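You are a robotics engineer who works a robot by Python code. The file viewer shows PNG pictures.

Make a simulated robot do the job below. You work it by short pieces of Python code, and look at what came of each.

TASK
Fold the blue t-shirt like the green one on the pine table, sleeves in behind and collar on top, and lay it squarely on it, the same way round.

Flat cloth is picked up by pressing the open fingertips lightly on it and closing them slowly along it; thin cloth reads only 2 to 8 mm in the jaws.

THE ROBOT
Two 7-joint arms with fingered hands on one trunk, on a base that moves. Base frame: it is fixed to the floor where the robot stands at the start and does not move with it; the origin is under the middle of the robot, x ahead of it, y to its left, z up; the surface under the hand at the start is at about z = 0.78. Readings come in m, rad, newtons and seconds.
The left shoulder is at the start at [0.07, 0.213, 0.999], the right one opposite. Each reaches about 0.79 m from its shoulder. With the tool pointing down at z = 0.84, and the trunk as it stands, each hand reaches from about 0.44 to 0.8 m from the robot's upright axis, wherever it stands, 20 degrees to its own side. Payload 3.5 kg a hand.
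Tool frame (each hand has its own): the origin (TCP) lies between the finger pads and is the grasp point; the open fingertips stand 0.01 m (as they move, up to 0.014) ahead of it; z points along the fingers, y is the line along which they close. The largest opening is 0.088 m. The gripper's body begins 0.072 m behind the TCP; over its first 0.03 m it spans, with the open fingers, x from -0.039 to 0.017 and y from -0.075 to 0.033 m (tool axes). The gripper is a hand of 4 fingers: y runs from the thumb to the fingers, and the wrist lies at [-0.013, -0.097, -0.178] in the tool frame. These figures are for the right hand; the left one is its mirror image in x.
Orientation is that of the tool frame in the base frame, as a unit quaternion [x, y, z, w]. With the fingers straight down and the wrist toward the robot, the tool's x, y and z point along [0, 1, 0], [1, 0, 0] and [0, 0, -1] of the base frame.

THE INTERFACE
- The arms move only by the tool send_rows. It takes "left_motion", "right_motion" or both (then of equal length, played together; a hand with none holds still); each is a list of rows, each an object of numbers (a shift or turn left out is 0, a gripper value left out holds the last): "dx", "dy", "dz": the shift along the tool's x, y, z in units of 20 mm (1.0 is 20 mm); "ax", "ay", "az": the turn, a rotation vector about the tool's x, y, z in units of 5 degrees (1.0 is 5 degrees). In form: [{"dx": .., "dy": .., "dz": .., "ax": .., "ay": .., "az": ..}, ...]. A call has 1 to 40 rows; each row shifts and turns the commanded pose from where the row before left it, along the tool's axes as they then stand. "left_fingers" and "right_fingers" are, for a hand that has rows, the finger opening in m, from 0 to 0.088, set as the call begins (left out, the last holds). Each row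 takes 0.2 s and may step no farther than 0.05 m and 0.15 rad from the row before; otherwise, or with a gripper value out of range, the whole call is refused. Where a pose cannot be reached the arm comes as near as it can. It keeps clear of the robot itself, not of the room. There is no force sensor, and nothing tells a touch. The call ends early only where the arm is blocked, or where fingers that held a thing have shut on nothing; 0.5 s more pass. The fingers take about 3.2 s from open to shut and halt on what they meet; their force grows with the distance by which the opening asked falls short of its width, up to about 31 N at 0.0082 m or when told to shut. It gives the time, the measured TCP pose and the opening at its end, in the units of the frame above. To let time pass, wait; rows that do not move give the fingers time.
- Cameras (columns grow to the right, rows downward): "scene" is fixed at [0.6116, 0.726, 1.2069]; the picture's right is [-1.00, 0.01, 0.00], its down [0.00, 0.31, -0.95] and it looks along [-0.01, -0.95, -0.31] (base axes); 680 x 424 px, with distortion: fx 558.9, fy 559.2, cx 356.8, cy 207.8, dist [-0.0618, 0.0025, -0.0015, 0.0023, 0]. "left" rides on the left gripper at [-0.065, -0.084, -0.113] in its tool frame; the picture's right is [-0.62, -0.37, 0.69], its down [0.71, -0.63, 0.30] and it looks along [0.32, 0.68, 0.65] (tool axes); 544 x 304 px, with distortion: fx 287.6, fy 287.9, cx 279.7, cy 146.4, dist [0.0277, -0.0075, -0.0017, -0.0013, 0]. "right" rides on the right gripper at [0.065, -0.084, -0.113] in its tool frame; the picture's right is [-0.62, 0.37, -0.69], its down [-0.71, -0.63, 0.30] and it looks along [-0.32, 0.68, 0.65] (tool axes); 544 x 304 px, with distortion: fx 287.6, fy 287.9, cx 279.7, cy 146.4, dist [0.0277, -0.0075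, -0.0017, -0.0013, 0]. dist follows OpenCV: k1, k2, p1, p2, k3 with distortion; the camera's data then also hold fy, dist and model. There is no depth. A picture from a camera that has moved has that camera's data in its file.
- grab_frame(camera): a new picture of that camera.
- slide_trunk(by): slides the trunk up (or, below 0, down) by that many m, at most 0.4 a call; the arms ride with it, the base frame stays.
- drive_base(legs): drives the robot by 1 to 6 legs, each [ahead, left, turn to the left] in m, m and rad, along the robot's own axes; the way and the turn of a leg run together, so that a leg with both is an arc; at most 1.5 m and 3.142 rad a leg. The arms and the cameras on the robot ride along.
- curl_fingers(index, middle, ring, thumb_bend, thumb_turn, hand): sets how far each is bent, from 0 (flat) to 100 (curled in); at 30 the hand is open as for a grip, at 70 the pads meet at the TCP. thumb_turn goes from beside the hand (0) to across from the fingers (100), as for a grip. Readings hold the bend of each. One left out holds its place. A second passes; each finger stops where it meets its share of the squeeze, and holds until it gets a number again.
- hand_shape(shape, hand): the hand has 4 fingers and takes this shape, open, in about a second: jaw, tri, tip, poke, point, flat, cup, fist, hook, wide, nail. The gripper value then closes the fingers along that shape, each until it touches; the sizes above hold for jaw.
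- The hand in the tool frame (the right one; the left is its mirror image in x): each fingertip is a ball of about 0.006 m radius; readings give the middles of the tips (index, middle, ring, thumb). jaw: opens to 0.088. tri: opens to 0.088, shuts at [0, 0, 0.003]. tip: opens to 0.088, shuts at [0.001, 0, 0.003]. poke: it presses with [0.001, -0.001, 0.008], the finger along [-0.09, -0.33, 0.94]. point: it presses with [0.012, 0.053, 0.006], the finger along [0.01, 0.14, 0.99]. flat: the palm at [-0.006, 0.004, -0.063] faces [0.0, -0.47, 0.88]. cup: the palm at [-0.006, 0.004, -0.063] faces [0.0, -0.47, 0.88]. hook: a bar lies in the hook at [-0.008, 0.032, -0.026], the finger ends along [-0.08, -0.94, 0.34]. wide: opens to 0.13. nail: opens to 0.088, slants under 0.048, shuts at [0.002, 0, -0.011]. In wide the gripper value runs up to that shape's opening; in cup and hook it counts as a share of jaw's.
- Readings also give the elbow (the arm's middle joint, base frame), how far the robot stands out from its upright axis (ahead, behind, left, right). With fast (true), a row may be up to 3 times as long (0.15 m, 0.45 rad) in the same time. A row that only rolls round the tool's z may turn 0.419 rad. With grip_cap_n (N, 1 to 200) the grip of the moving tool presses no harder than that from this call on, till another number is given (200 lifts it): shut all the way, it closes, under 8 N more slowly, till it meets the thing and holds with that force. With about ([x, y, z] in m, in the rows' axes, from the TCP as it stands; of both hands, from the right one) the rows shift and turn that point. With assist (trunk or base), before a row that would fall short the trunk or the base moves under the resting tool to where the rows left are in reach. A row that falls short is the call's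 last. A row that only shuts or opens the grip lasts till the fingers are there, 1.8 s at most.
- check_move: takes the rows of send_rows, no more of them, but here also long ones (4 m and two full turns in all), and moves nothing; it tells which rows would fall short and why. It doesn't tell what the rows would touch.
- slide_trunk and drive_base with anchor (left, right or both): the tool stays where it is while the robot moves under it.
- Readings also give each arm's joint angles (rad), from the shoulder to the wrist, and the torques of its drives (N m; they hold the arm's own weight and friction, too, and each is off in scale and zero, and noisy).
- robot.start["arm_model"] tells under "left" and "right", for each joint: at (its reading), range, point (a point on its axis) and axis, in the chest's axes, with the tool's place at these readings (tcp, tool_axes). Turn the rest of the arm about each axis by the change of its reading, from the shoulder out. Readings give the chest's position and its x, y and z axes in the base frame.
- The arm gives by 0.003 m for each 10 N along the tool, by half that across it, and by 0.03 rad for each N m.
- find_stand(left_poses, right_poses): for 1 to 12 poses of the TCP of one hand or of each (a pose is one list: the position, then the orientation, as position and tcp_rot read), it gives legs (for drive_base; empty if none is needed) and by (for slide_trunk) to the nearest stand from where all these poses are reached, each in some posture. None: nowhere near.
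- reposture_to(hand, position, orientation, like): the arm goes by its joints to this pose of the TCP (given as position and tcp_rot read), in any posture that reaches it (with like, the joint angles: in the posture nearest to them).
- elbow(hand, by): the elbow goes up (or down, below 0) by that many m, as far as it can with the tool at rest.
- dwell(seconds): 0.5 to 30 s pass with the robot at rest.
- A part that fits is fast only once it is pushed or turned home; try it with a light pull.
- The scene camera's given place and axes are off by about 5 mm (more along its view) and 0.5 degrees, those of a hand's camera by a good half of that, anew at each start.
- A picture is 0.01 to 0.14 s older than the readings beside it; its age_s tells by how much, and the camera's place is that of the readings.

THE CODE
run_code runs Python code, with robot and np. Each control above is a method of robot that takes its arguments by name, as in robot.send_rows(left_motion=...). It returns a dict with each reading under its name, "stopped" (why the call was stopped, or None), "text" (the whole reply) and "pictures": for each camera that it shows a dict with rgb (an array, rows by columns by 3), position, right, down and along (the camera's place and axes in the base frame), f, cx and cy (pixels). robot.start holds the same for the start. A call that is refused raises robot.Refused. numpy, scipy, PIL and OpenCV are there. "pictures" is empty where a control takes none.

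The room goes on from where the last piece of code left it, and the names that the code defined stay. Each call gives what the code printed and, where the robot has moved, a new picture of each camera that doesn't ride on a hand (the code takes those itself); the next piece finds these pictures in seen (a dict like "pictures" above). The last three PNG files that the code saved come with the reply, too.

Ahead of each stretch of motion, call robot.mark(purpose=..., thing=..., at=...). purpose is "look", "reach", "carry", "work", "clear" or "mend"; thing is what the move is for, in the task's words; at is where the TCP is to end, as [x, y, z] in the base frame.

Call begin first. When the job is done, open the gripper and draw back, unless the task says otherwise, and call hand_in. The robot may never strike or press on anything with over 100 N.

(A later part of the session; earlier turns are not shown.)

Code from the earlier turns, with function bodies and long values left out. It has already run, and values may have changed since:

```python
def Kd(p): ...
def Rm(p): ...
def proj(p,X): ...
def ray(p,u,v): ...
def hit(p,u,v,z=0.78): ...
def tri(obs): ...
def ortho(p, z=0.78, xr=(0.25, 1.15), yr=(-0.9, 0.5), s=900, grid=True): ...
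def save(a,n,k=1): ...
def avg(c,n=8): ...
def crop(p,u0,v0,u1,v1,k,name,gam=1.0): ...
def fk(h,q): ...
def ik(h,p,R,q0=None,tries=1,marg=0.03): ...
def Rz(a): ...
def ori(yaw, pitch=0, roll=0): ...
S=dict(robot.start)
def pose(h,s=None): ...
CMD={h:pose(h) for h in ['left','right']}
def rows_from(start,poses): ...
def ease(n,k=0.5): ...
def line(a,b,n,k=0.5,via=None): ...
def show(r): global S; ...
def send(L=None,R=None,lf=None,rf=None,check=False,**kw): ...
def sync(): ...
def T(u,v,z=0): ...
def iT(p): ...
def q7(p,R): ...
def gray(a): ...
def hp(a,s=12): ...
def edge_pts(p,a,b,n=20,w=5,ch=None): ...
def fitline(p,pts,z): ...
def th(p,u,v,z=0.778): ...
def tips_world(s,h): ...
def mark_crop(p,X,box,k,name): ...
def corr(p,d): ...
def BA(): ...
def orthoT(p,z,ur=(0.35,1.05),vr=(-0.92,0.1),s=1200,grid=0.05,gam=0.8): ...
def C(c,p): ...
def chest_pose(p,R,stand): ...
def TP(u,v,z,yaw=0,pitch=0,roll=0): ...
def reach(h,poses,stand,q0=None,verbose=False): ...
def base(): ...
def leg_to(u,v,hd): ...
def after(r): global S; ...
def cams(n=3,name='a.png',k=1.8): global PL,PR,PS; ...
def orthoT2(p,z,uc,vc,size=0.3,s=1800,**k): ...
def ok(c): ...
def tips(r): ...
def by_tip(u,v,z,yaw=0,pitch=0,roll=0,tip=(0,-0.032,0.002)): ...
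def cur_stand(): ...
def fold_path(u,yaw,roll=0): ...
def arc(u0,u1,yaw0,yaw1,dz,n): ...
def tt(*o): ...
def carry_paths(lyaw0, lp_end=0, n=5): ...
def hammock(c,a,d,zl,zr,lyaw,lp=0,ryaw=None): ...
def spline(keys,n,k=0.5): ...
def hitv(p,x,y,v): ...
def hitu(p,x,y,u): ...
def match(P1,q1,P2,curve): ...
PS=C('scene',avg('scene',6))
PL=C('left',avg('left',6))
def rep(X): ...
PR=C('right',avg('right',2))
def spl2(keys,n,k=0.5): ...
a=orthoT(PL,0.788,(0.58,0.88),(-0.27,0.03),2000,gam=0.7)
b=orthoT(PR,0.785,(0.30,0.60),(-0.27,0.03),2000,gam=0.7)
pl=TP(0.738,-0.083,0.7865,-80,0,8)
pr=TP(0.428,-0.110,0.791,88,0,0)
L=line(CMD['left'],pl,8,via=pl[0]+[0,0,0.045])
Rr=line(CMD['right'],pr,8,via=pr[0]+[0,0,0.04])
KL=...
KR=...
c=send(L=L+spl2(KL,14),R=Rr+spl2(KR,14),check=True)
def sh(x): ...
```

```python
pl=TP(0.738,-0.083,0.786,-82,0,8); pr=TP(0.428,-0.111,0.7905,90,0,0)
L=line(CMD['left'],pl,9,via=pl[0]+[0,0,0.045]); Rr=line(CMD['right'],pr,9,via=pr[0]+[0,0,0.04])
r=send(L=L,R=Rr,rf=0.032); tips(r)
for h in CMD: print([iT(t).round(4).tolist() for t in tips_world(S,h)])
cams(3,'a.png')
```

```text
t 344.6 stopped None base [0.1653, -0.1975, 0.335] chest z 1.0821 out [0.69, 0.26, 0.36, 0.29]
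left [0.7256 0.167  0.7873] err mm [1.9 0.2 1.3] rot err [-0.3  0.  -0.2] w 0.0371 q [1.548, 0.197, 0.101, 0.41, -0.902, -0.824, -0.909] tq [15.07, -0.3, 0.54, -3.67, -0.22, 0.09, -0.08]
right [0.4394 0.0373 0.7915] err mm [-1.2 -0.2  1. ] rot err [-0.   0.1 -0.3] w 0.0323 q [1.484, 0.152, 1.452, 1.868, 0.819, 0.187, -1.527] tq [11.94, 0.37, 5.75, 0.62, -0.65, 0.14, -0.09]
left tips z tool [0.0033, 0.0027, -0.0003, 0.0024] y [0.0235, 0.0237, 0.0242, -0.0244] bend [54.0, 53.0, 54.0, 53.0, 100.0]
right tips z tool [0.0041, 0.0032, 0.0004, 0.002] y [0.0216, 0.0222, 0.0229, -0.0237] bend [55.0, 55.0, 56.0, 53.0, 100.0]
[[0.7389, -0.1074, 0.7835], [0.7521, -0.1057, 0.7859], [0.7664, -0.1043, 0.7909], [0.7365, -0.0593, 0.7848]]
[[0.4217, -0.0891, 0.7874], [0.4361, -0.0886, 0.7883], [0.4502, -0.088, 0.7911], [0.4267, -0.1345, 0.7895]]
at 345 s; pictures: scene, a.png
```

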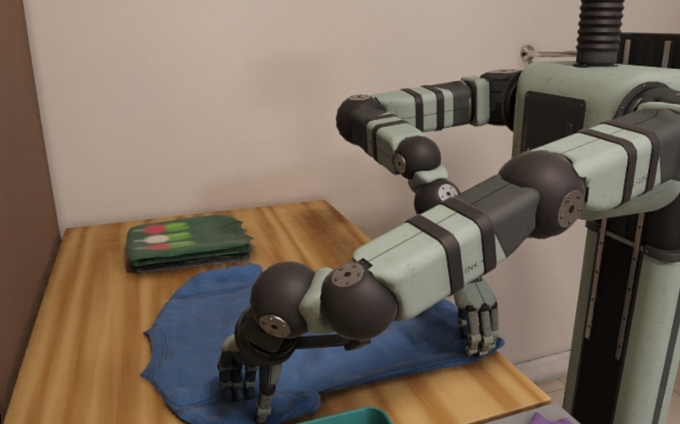

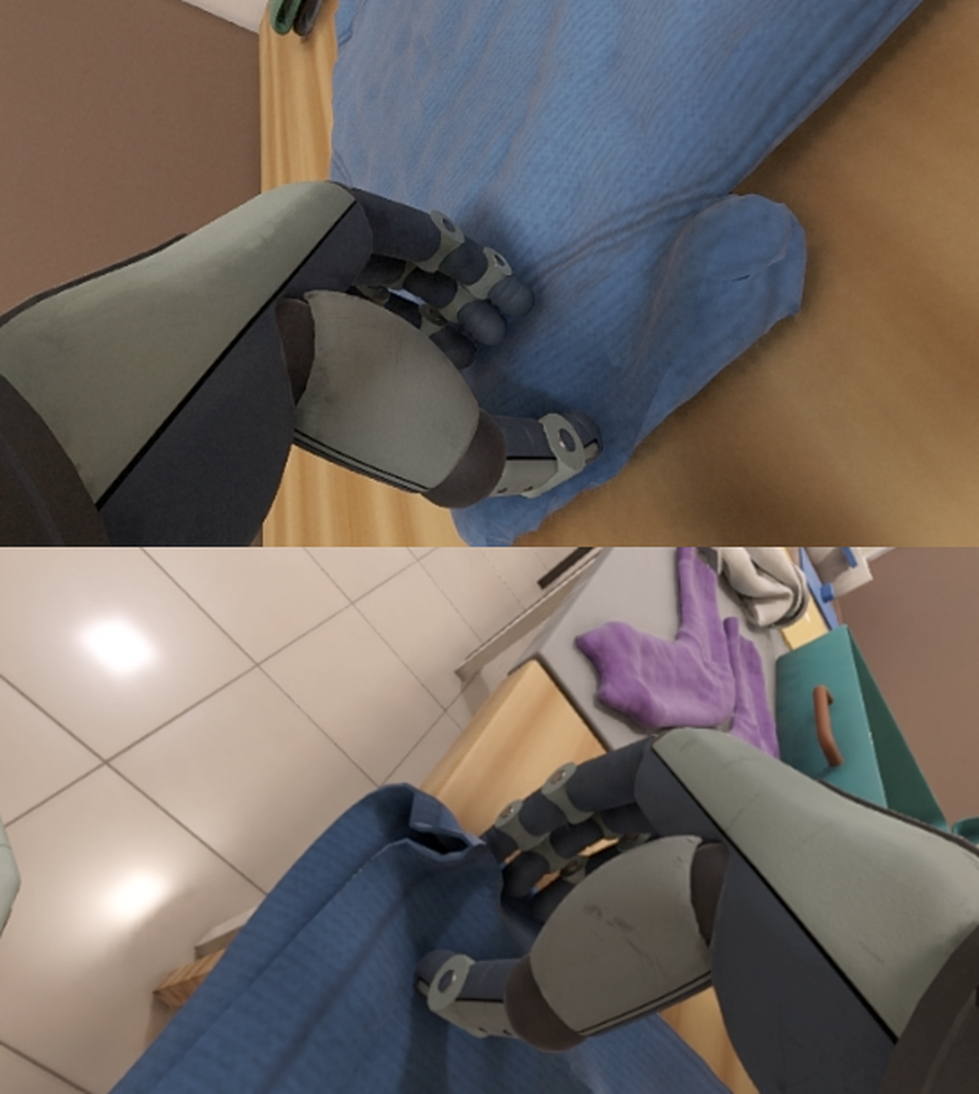

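```python
robot.mark(purpose='work',thing='left side of the blue t-shirt, folded in',at=T(0.738,-0.215,0.803).tolist())
pl,Rl=CMD['left']; pr,Rr_=CMD['right']
L=[(pl+Rl[:,1]*0.017*min(1,(i+1)/7)-[0,0,0.0007],Rl) for i in range(9)]
Rr=[(pr-Rr_[:,1]*0.014*min(1,(i+1)/6),Rr_) for i in range(9)]
r=send(L=L,R=Rr,lf=0,rf=0); tips(r)
gl=TP(0.738,-0.122,0.848,-80,0,10); gr=TP(0.428,-0.138,0.828,90,0,0)
r=send(L=line(CMD['left'],gl,6,via=T(0.738,-0.103,0.825)),R=line(CMD['right'],gr,6,via=T(0.428,-0.127,0.812))); tips(r)
cams(3,'a.png')
```

```text
t 347.0 stopped None base [0.1653, -0.1975, 0.335] chest z 1.0821 out [0.69, 0.26, 0.35, 0.3]
left [0.7328 0.1524 0.7876] err mm [1.3 0.6 2.3] rot err [-0.3  0.  -0.2] w 0.0 q [1.548, 0.166, 0.103, 0.407, -0.878, -0.819, -0.901] tq [14.1, -0.31, 0.72, -3.38, -0.15, 0.11, -0.11]
right [0.4444 0.0246 0.7917] err mm [-0.8  0.3  1.2] rot err [-0.   0.1  0.2] w 0.0 q [1.491, 0.199, 1.445, 1.904, 0.812, 0.175, -1.543] tq [11.97, -0.34, 5.35, 0.36, -0.44, -0.06, -0.02]
left tips z tool [0.0041, 0.0033, 0.0011, 0.0031] y [0.0032, 0.0012, -0.0007, -0.0114] bend [70.0, 71.0, 72.0, 68.0, 100.0]
right tips z tool [0.0022, 0.0033, 0.0007, 0.0027] y [0.0022, 0.0019, -0.0018, -0.0084] bend [70.0, 71.0, 72.0, 70.0, 100.0]
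t 349.3 stopped None base [0.1653, -0.1975, 0.335] chest z 1.0798 out [0.69, 0.26, 0.33, 0.31]
left [0.737  0.1298 0.8486] err mm [ 0.4 -0.3  0.6] rot err [-0.3  0.2  0.1] w 0.0 q [1.824, 0.028, -0.272, 0.712, -1.061, -0.487, -0.684] tq [17.48, -0.9, -0.32, -4.33, -0.27, 0.38, -0.06]
right [0.4492 0.012  0.8284] err mm [-0.3 -0.   0.4] rot err [-0.   0.2  0.2] w 0.0 q [1.576, 0.248, 1.504, 1.986, 0.867, 0.115, -1.454] tq [12.13, -0.8, 5.87, 0.21, -0.87, 0.02, 0.03]
left tips z tool [0.0041, 0.0038, 0.0005, 0.0023] y [0.0039, 0.0025, -0.0026, -0.0105] bend [68.0, 71.0, 72.0, 68.0, 100.0]
right tips z tool [0.0039, 0.0033, 0.0007, 0.0027] y [0.0023, 0.0019, -0.0018, -0.0084] bend [70.0, 71.0, 72.0, 70.0, 100.0]
at 349 s; pictures: scene, a.png
```

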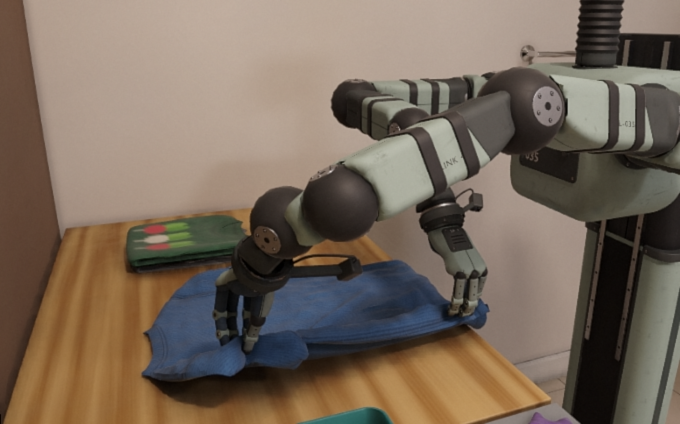

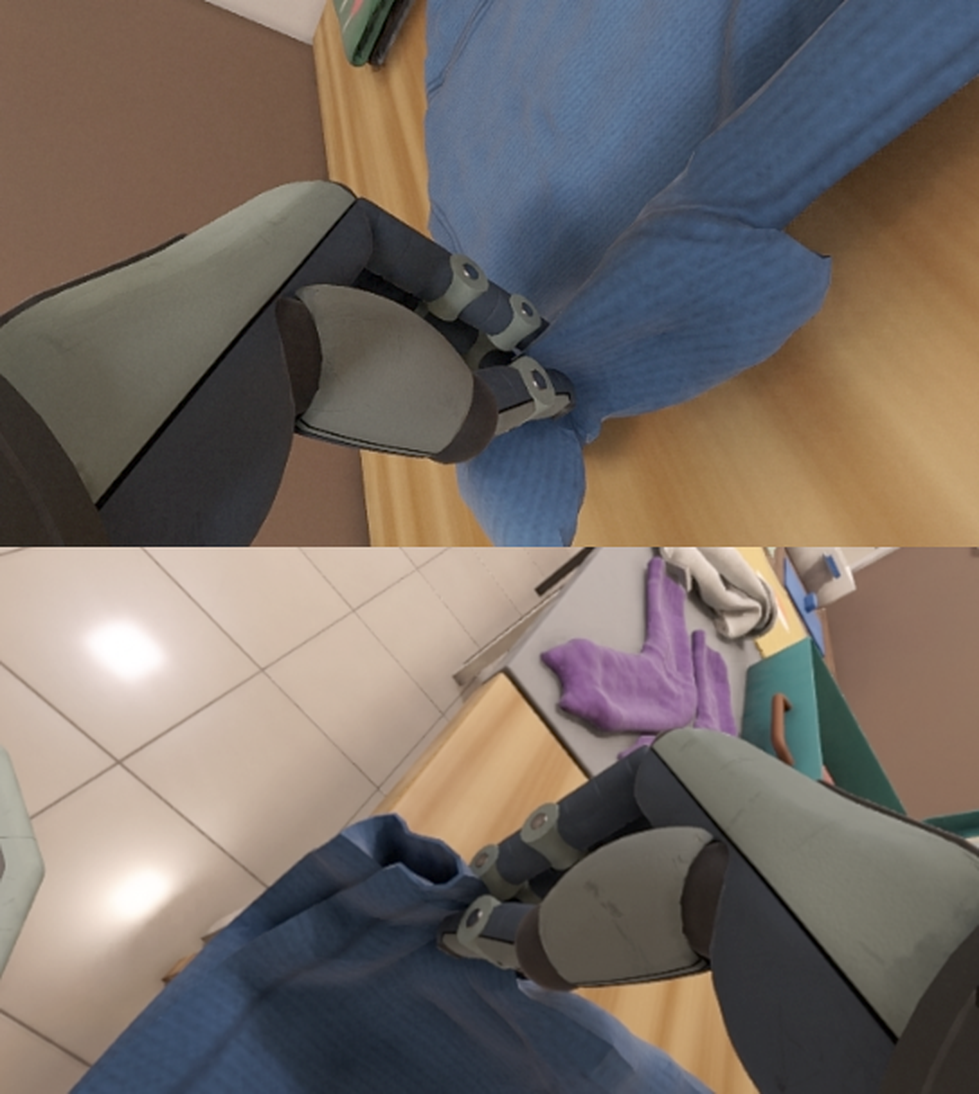

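```python
KL=[(0.738,-0.122,0.848,-80,0,10),(0.738,-0.160,0.852,-80,-6,14),(0.738,-0.190,0.828,-80,-14,18),(0.738,-0.197,0.803,-80,-18,20)]
KR=[(0.428,-0.138,0.828,90,0,0),(0.428,-0.158,0.829,90,6,0),(0.428,-0.172,0.818,90,13,0),(0.428,-0.176,0.806,90,18,0)]
L=spl2(KL,10); Rr=spl2(KR,10)
c=send(L=L,R=Rr,check=True);print(c['text'][:300])
if ok(c):
    r=send(L=L,R=Rr)
    cams(3,'a.png')
    crop(PS,130,240,520,424,3,'b.png',0.6)
```

```text
every row is in reach
left fingertips at the last pose, as now bent (base frame): [[0.76, 0.056, 0.797], [0.773, 0.062, 0.802], [0.781, 0.07, 0.811], [0.758, 0.069, 0.804]]
right fingertips at the last pose, as now bent (base frame): [[0.455, -0.022, 0.803], [0.469, -0.018, 0.804], [0.483, -0.017, 0
t 352.7 stopped None base [0.1653, -0.1975, 0.335] chest z 1.0839 out [0.68, 0.26, 0.28, 0.42]
left [0.7612 0.0588 0.8034] err mm [-0.3 -0.5  0.4] rot err [-0.3  0.1  0. ] w 0.0 q [1.84, -0.384, -0.457, 0.876, -0.745, -0.347, -0.698] tq [16.92, 1.4, -1.93, -3.88, 0.02, 0.28, -0.07]
right [ 0.4612 -0.0231  0.8067] err mm [-1.   0.7  0.7] rot err [0.2 0.2 0.1] w 0.0 q [1.3, 0.609, 1.489, 2.119, 0.511, 0.124, -1.869] tq [11.59, -0.29, 5.74, 2.09, -1.02, -0.19, 0.02]
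at 353 s; pictures: scene, a.png, b.png
```

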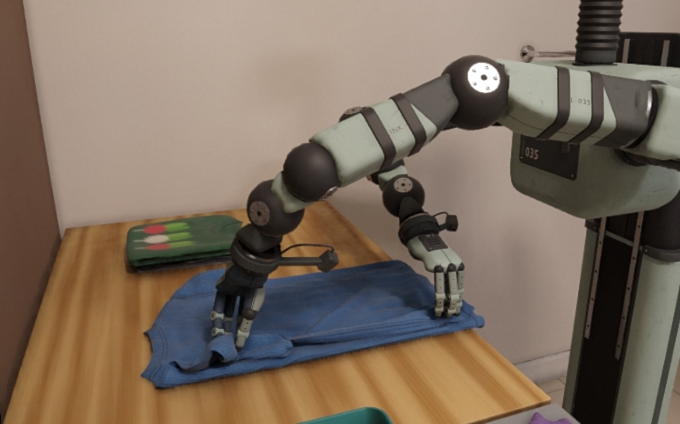

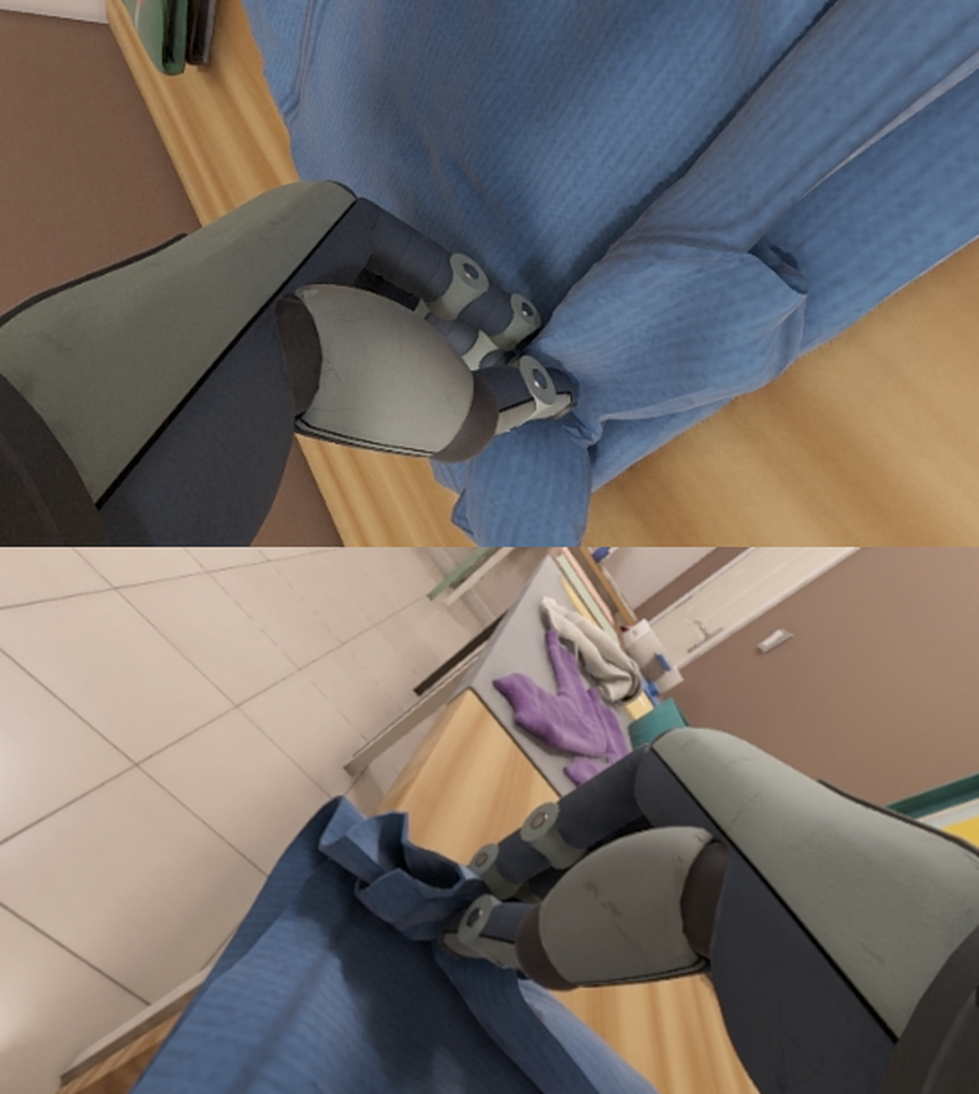

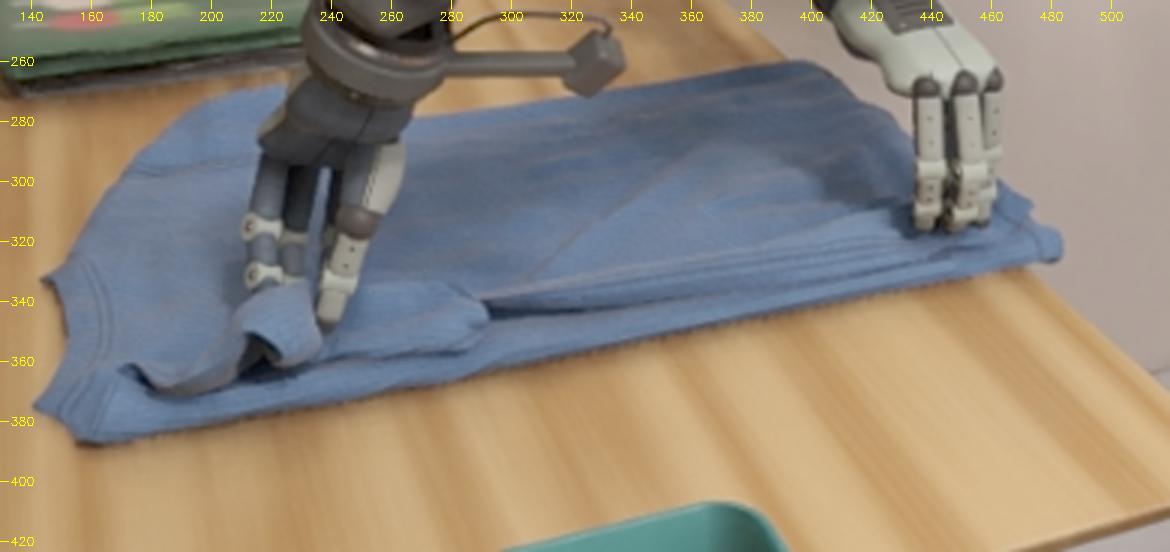

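```python
a=orthoT(PL,0.786,(0.50,0.90),(-0.36,-0.06),1800,gam=0.7); b=orthoT(PS,0.784,(0.33,0.90),(-0.52,-0.06),1263,gam=0.7)
save(np.hstack([a[:719],b[:719]]),'a.png')
for q in [(332,272),(400,232),(470,185),(540,133)]: print(iT(hit(PL,*q,0.784)).round(3))
for q in [(160,387),(230,375),(300,361),(380,344),(470,327)]: print(iT(hit(PS,*q,0.780)).round(3))
crop(PL,230,100,480,304,4,'b.png',0.65)
```

```text
[ 0.766 -0.161  0.784]
[ 0.713 -0.158  0.784]
[ 0.675 -0.158  0.784]
[ 0.648 -0.159  0.784]
[ 0.846 -0.16   0.78 ]
[ 0.758 -0.158  0.78 ]
[ 0.663 -0.159  0.78 ]
[ 0.545 -0.162  0.78 ]
[ 0.399 -0.159  0.78 ]
at 353 s; pictures: a.png, b.png
```

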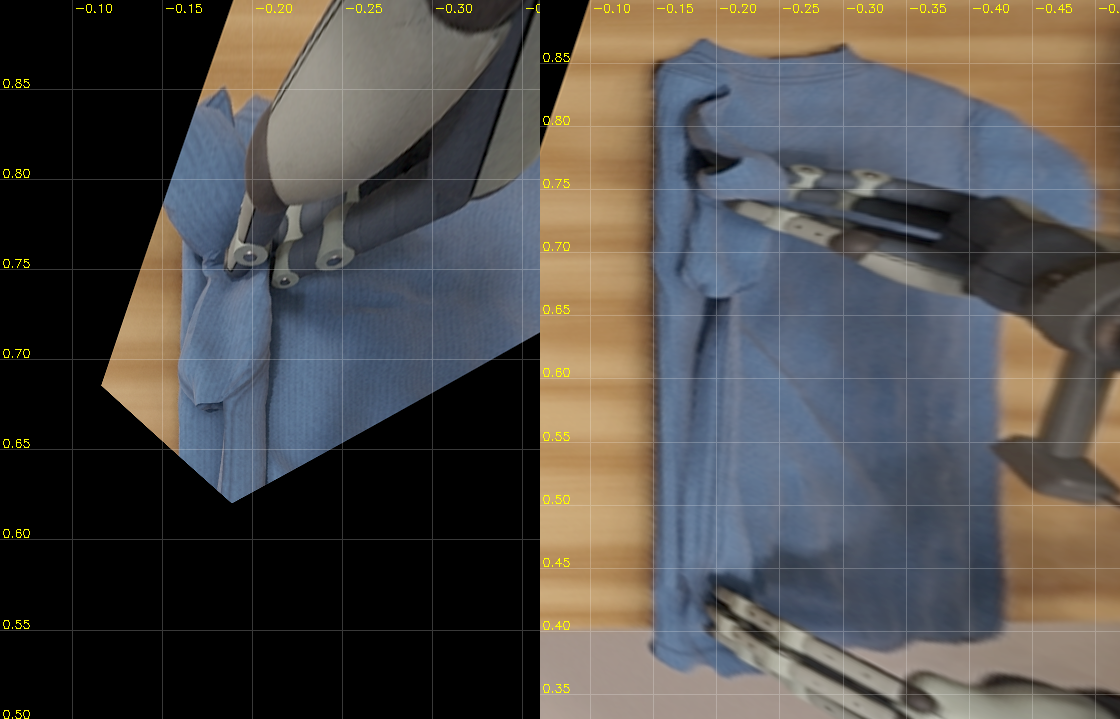

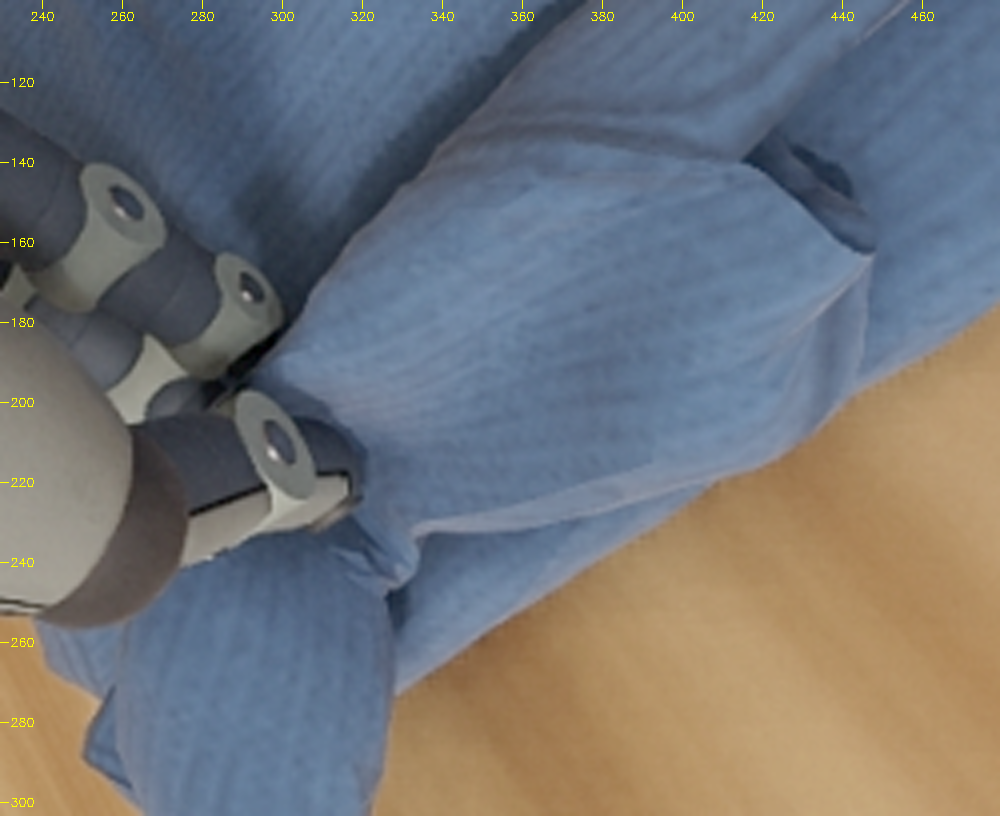

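```python
tpL=(0,-0.041,0.003)
g=by_tip(0.742,-0.140,0.812,-80,20,14,tip=tpL)
print(iT(g[0]))
p0,R0_=CMD['left']
L=[(p0+[0,0,0.001],R0_),(p0+[0,0,0.003],R0_),(p0+[0,0,0.007],R0_)]
L+=line(L[-1],g,10,via=(p0+g[0])/2+[0,0,0.016])
c=send(L=L+line(g,by_tip(0.742,-0.345,0.793,-76,22,14,tip=tpL),10),check=True);print(c['text'][:200])
if ok(c):
    r=send(L=L,lf=0.07)
    print([iT(t).round(4).tolist() for t in tips_world(S,'left')])
    cams(3,'a.png')
    crop(PS,130,240,520,424,3,'b.png',0.6)
```

```text
[ 0.74780259 -0.17708765  0.82875817]
every row is in reach
left fingertips at the last pose, as now bent (base frame): [[0.834, -0.117, 0.809], [0.845, -0.107, 0.813], [0.851, -0.095, 0.817], [0.831, -0.103, 0.806]]
t 356.4 stopped None base [0.1653, -0.1975, 0.335] chest z 1.0839 out [0.7, 0.26, 0.33, 0.42]
left [0.765  0.0826 0.8287] err mm [ 0.8  1.2 -0.1] rot err [-0.2  0.1 -0.1] w 0.0694 q [1.66, 0.068, -0.169, 0.649, -1.119, -0.183, -0.757] tq [17.31, -0.6, 0.5, -4.68, -0.54, 0.41, -0.03]
right [ 0.4611 -0.0226  0.8067] err mm [-1.1  1.2  0.7] rot err [ 0.2  0.2 -0. ] w 0.0 q [1.3, 0.609, 1.489, 2.119, 0.511, 0.126, -1.869] tq [11.17, -0.03, 5.83, 1.82, -1.04, -0.16, 0.0]
[[0.7523, -0.2168, 0.839], [0.7652, -0.2135, 0.8415], [0.7778, -0.2087, 0.8478], [0.7427, -0.1383, 0.8122]]
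at 356 s; pictures: scene, a.png, b.png
```

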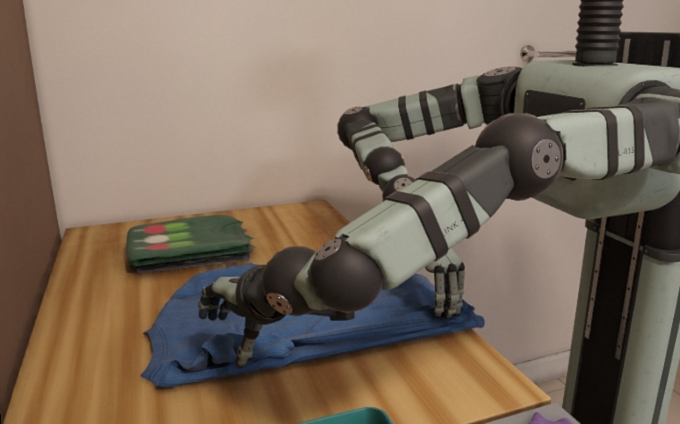

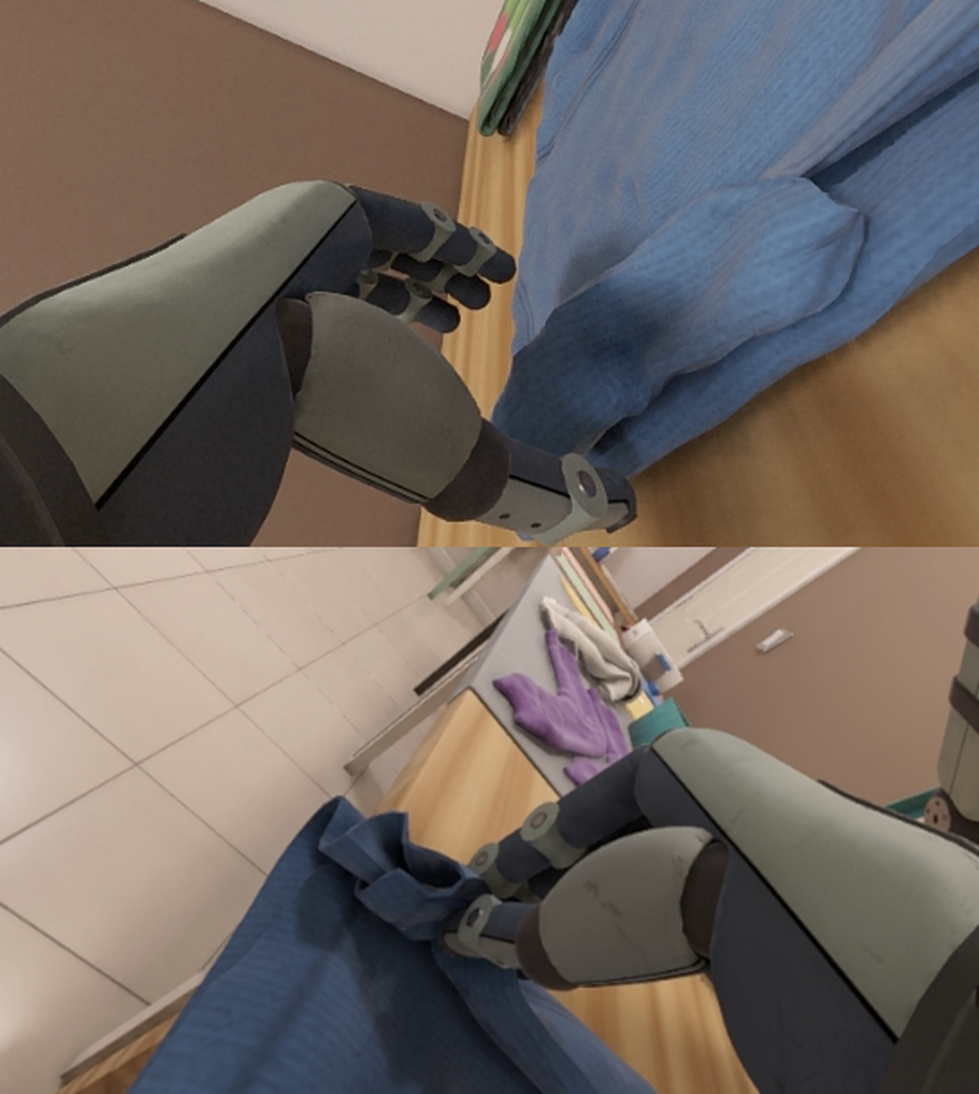

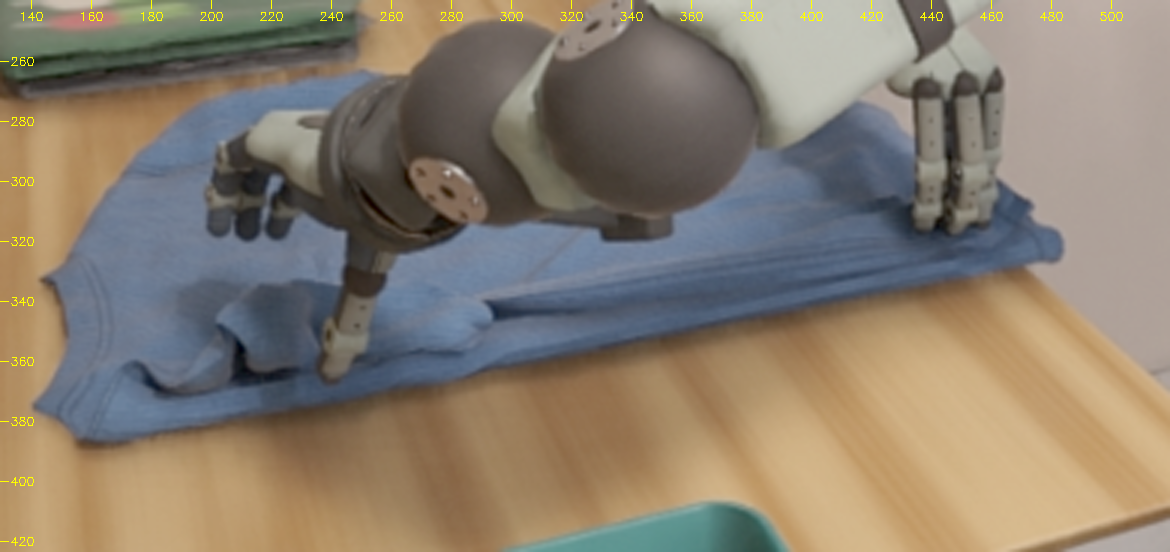

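```python
tpR=(-0.002,0.027,0.003)
gl=by_tip(0.752,-0.166,0.793,-80,22,14,tip=tpL)
el=by_tip(0.752,-0.245,0.793,-78,22,14,tip=tpL)
gr=by_tip(0.425,-0.163,0.7975,90,-15,0,tip=tpR)
er=by_tip(0.425,-0.232,0.796,90,-15,0,tip=tpR)
L=line(CMD['left'],gl,8,via=(CMD['left'][0]+gl[0])/2+[0,0,-0.004])+line(gl,el,9,0.3)
Rr=line(CMD['right'],gr,8,0.2)+line(gr,er,9,0.3)
c=send(L=L,R=Rr,check=True);print(c['text'][:200])
if ok(c):
    r=send(L=L,R=Rr,rf=0.042)
    for h in CMD: print([iT(t).round(4).tolist() for t in tips_world(S,h)])
    cams(3,'a.png')
    crop(PS,130,240,520,424,3,'b.png',0.6)
```

```text
every row is in reach
left fingertips at the last pose, as now bent (base frame): [[0.827, -0.049, 0.823], [0.838, -0.041, 0.827], [0.848, -0.032, 0.832], [0.79, 0.019, 0.794]]
right fingertips at the
t 360.9 stopped None base [0.1653, -0.1975, 0.335] chest z 1.0803 out [0.71, 0.26, 0.27, 0.37]
left [ 0.8096 -0.0125  0.8116] err mm [0.3 0.7 0.5] rot err [-0.2  0.2 -0.2] w 0.0694 q [1.552, -0.105, -0.082, 0.48, -0.92, -0.166, -0.649] tq [17.44, -0.83, 0.37, -4.48, -0.6, 0.52, -0.05]
right [ 0.4832 -0.1017  0.806 ] err mm [-1.2  0.5  0.1] rot err [0.3 0.1 0.1] w 0.0419 q [1.655, 0.429, 1.429, 2.161, 1.056, 0.058, -1.428] tq [12.23, -0.5, 5.21, 0.2, -0.51, 0.04, -0.1]
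[[0.7641, -0.3208, 0.8232], [0.7768, -0.317, 0.8257], [0.7892, -0.3116, 0.8319], [0.752, -0.2437, 0.7938]]
[[0.4174, -0.2316, 0.7957], [0.4311, -0.231, 0.7964], [0.4454, -0.2307, 0.7977], [0.4215, -0.2834, 0.8111]]
at 361 s; pictures: scene, a.png, b.png
```

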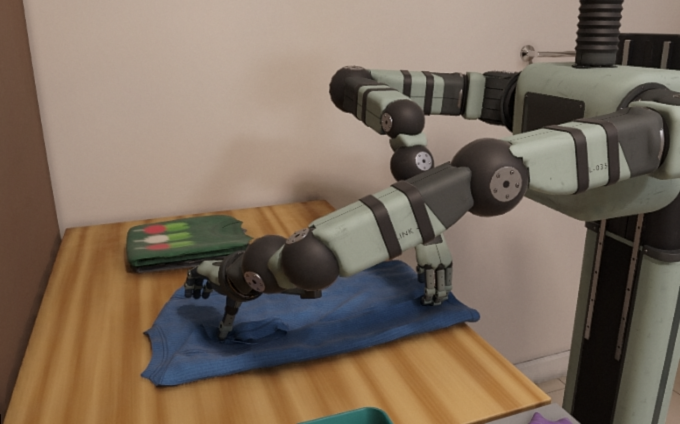

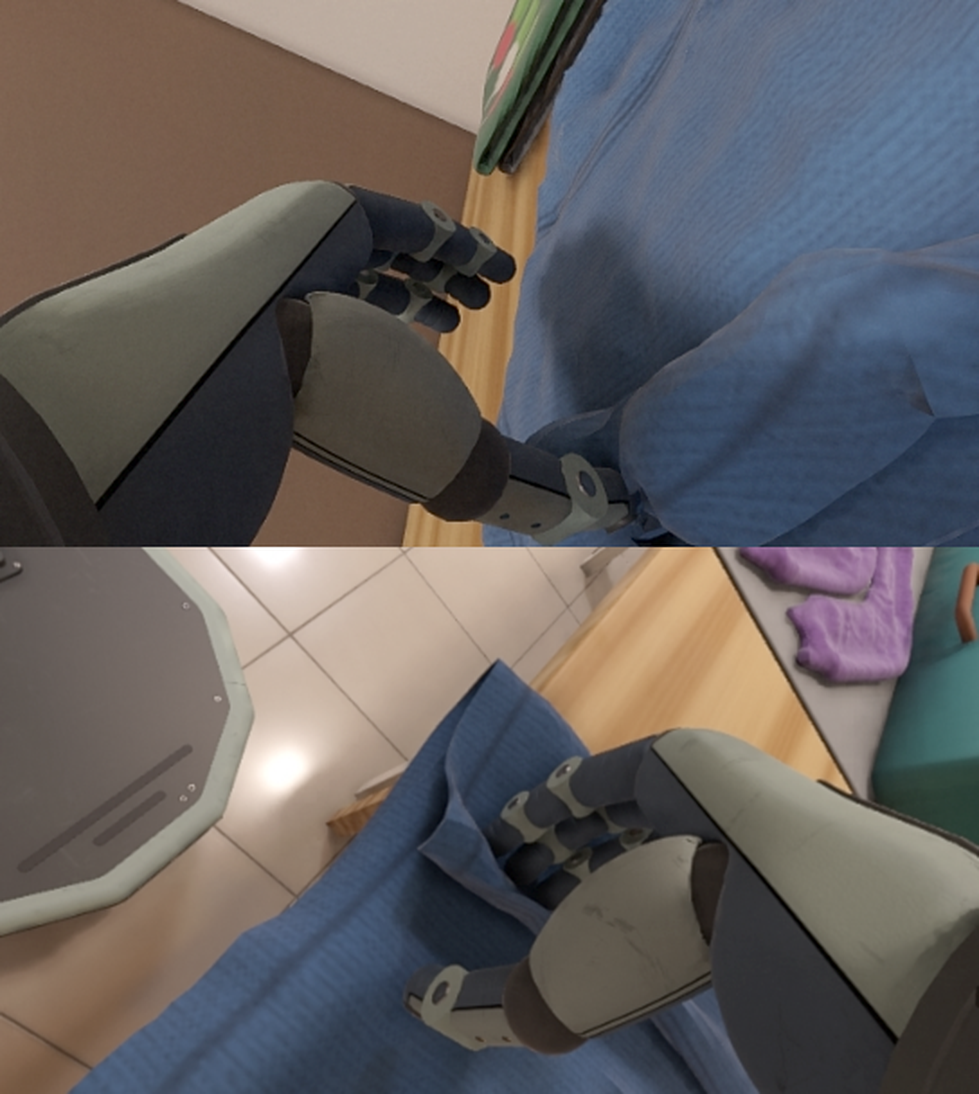

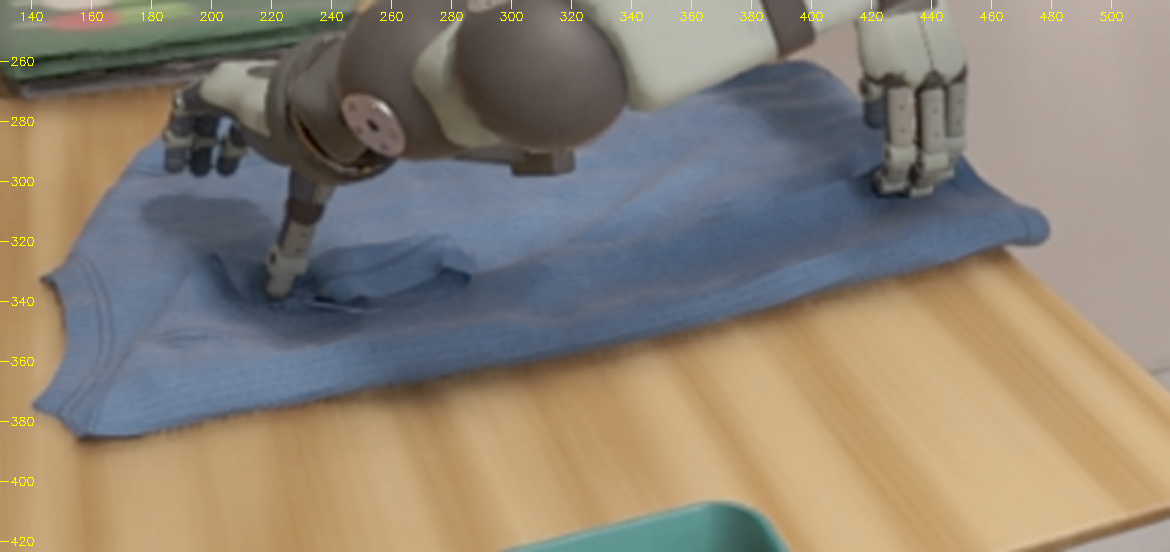

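```python
PS=C('scene',avg('scene',10))
crop(PS,170,295,320,375,8,'a.png',0.55)
crop(PL,270,120,544,304,4,'b.png',0.5)
for q in [(160,385),(230,373),(300,360),(380,338),(462,322)]: print(iT(hit(PS,*q,0.780)).round(3))
save(np.hstack([orthoT(PL,0.795,(0.60,0.90),(-0.42,-0.12),2000,gam=0.6),orthoT(PR,0.785,(0.32,0.62),(-0.40,-0.10),2000,gam=0.6)[:599]]) if False else orthoT(PR,0.785,(0.32,0.62),(-0.40,-0.10),2000,gam=0.6),'c.png')
```

```text
[ 0.846 -0.165  0.78 ]
[ 0.757 -0.162  0.78 ]
[ 0.663 -0.161  0.78 ]
[ 0.538 -0.177  0.78 ]
[ 0.402 -0.177  0.78 ]
at 361 s; pictures: a.png, b.png, c.png
```

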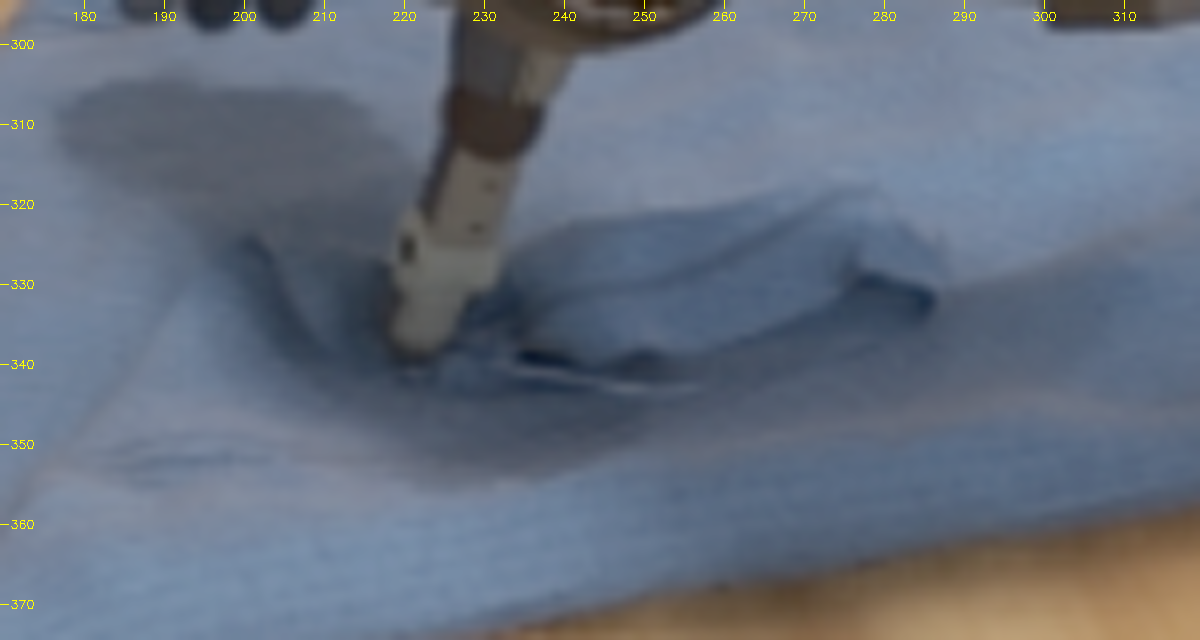

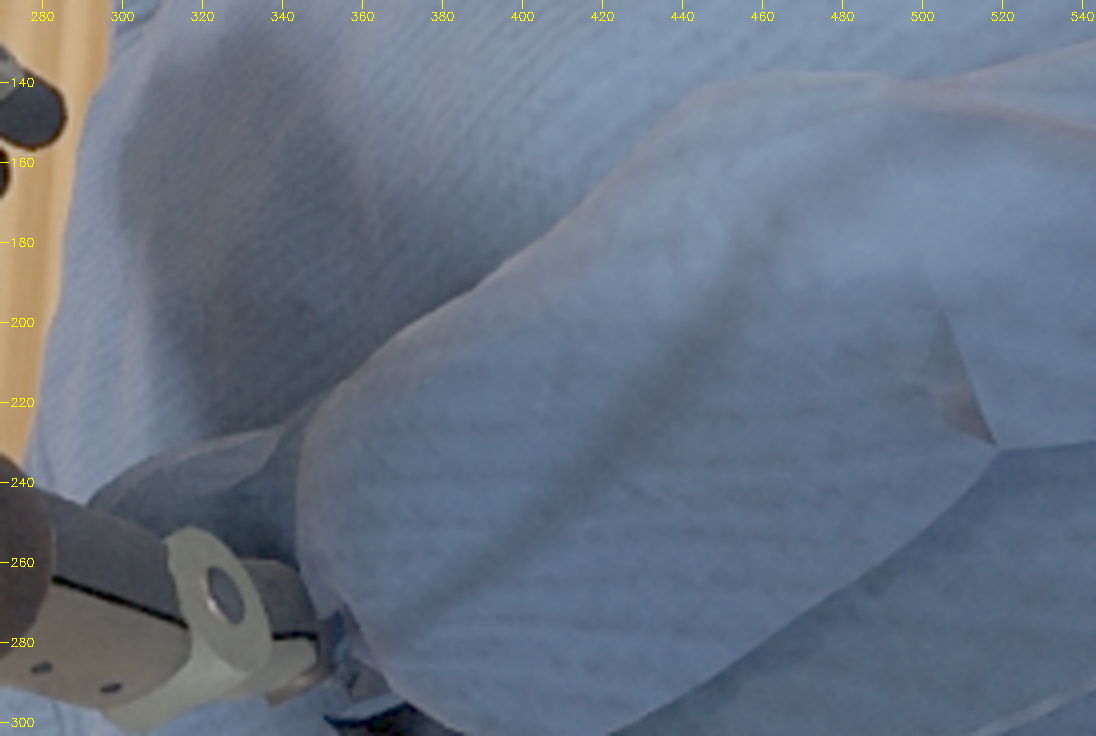

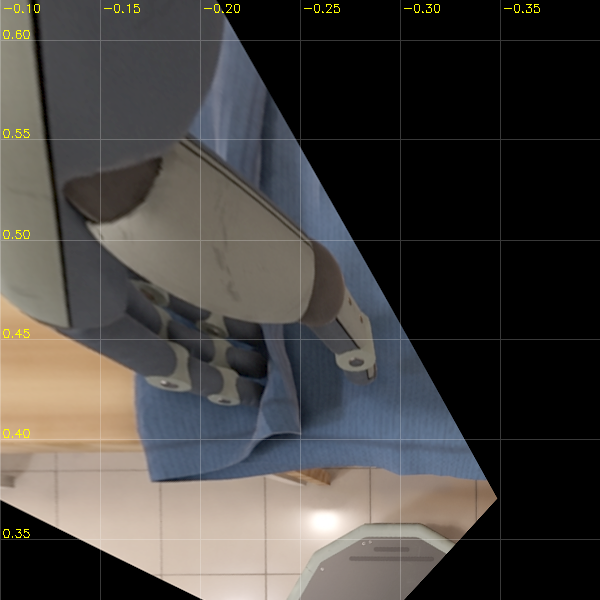

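```python
el2=by_tip(0.748,-0.305,0.793,-74,22,14,tip=tpL)
g1=by_tip(0.425,-0.232,0.7925,90,-15,0,tip=tpR); g2=by_tip(0.425,-0.214,0.7925,90,-15,0,tip=tpR); g3=by_tip(0.425,-0.222,0.83,85,-10,0,tip=tpR)
L=line(CMD['left'],el2,9,0.3)
Rr=[g1]+line(g1,g2,4)+line(g2,g3,4)
c=send(L=L,R=Rr,check=True);print(c['text'][:200])
if ok(c):
    r=send(L=L,R=Rr)
    cams(4,'a.png')
    crop(PS,130,240,520,424,3,'b.png',0.6)
    for q in [(160,385),(230,373),(300,360),(380,338),(462,322)]: print(iT(hit(PS,*q,0.780)).round(3))
```

```text
every row is in reach
left fingertips at the last pose, as now bent (base frame): [[0.848, -0.105, 0.823], [0.858, -0.096, 0.827], [0.867, -0.086, 0.833], [0.806, -0.039, 0.795]]
right fingertips at t
t 363.4 stopped None base [0.1653, -0.1974, 0.335] chest z 1.0804 out [0.71, 0.26, 0.28, 0.38]
left [ 0.8276 -0.0707  0.8126] err mm [-0.  -1.   1.5] rot err [-0.2 -0.1  0.1] w 0.0694 q [1.611, -0.251, -0.084, 0.585, -0.749, -0.054, -0.593] tq [16.64, -0.04, 0.58, -5.06, -0.33, 0.42, 0.02]
right [ 0.4787 -0.0937  0.8379] err mm [-0.5  0.3  0.3] rot err [-0.1  0.2  0. ] w 0.0419 q [1.688, 0.48, 1.503, 2.227, 1.044, 0.052, -1.302] tq [11.75, -0.29, 5.46, -0.05, -0.51, 0.07, -0.02]
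[ 0.846 -0.165  0.78 ]
[ 0.757 -0.162  0.78 ]
[ 0.663 -0.161  0.78 ]
[ 0.538 -0.177  0.78 ]
[ 0.402 -0.177  0.78 ]
at 363 s; pictures: scene, a.png, b.png
```

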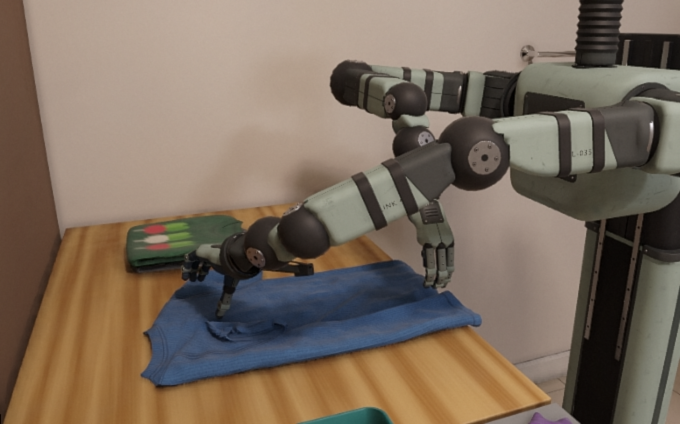

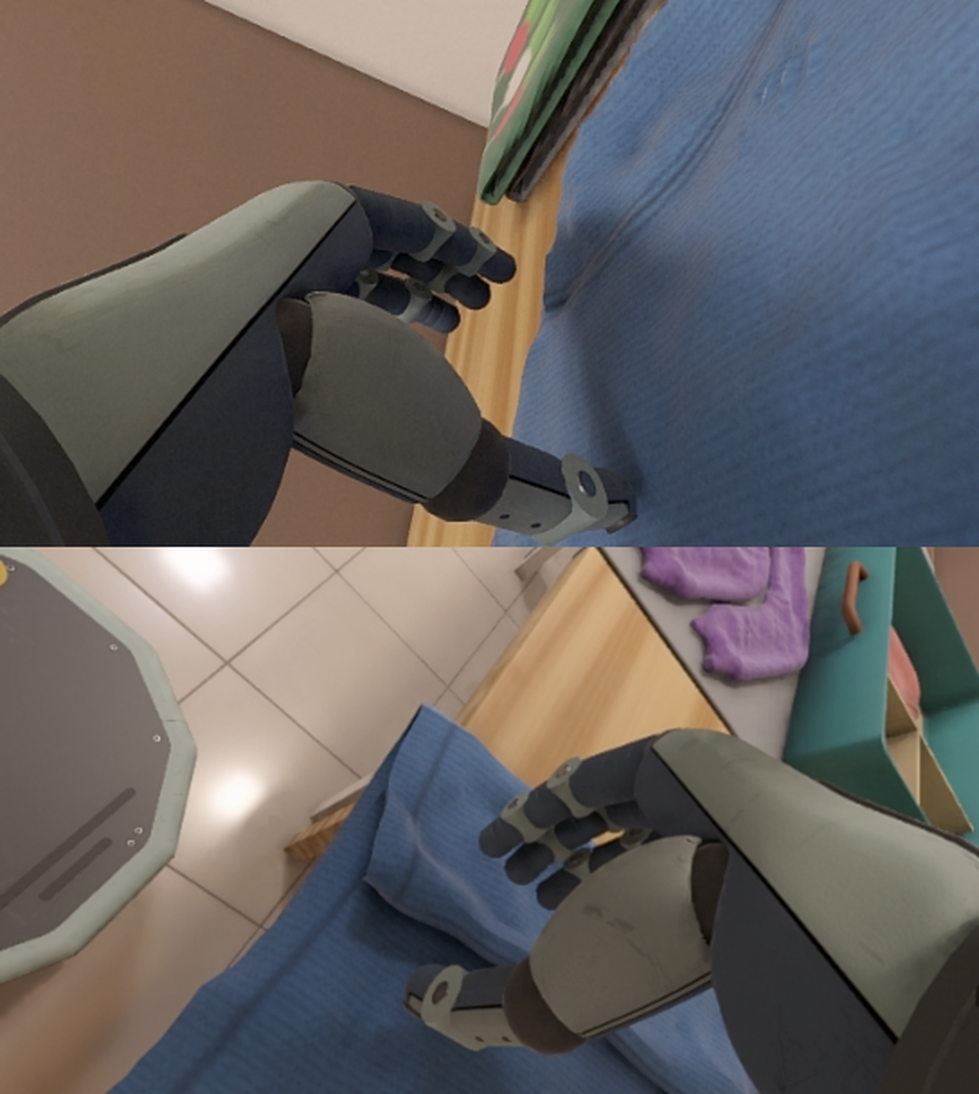

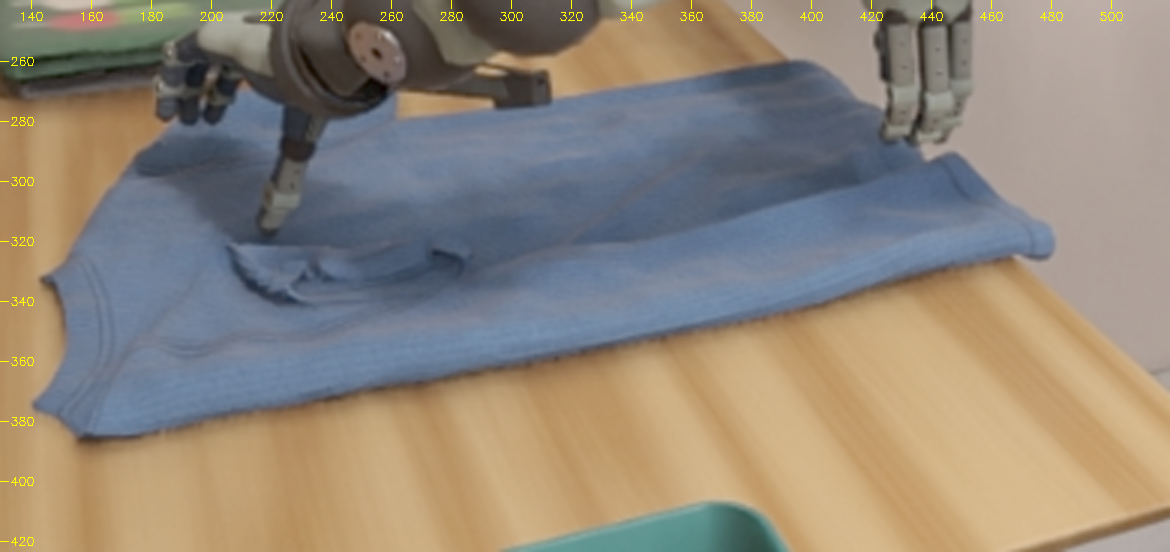

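```python
g=by_tip(0.735,-0.198,0.808,-80,22,12,tip=tpL)
L=line(CMD['left'],g,9,via=(CMD['left'][0]+g[0])/2+[0,0,0.05])
c=send(L=L,check=True);print(c['text'][:100])
if ok(c):
    robot.mark(purpose='work',thing='left cuff of the blue t-shirt, smoothed flat',at=T(0.735,-0.37,0.81).tolist())
    r=send(L=L)
    cams(5,'a.png')
    crop(PL,270,100,544,304,4,'b.png',0.5)
    crop(PS,170,295,320,375,8,'c.png',0.55)
```

```text
every row is in reach
left fingertips at the last pose, as now bent (base frame): [[0.793, -0.012, 0
t 365.6 stopped None base [0.1653, -0.1975, 0.335] chest z 1.0804 out [0.69, 0.26, 0.28, 0.38]
left [0.7761 0.0253 0.8271] err mm [-0.5  0.4  1. ] rot err [-0.3  0.1 -0.1] w 0.0694 q [1.672, -0.033, -0.159, 0.688, -1.079, -0.122, -0.707] tq [17.62, -0.6, 0.18, -4.29, -0.72, 0.51, -0.07]
right [ 0.4785 -0.0933  0.8377] err mm [-0.7  0.7  0.1] rot err [-0.2  0.2  0. ] w 0.0419 q [1.688, 0.48, 1.503, 2.227, 1.044, 0.052, -1.302] tq [11.62, -0.07, 5.81, -0.42, -0.57, 0.08, -0.07]
at 366 s; pictures: scene, a.png, b.png, c.png
```

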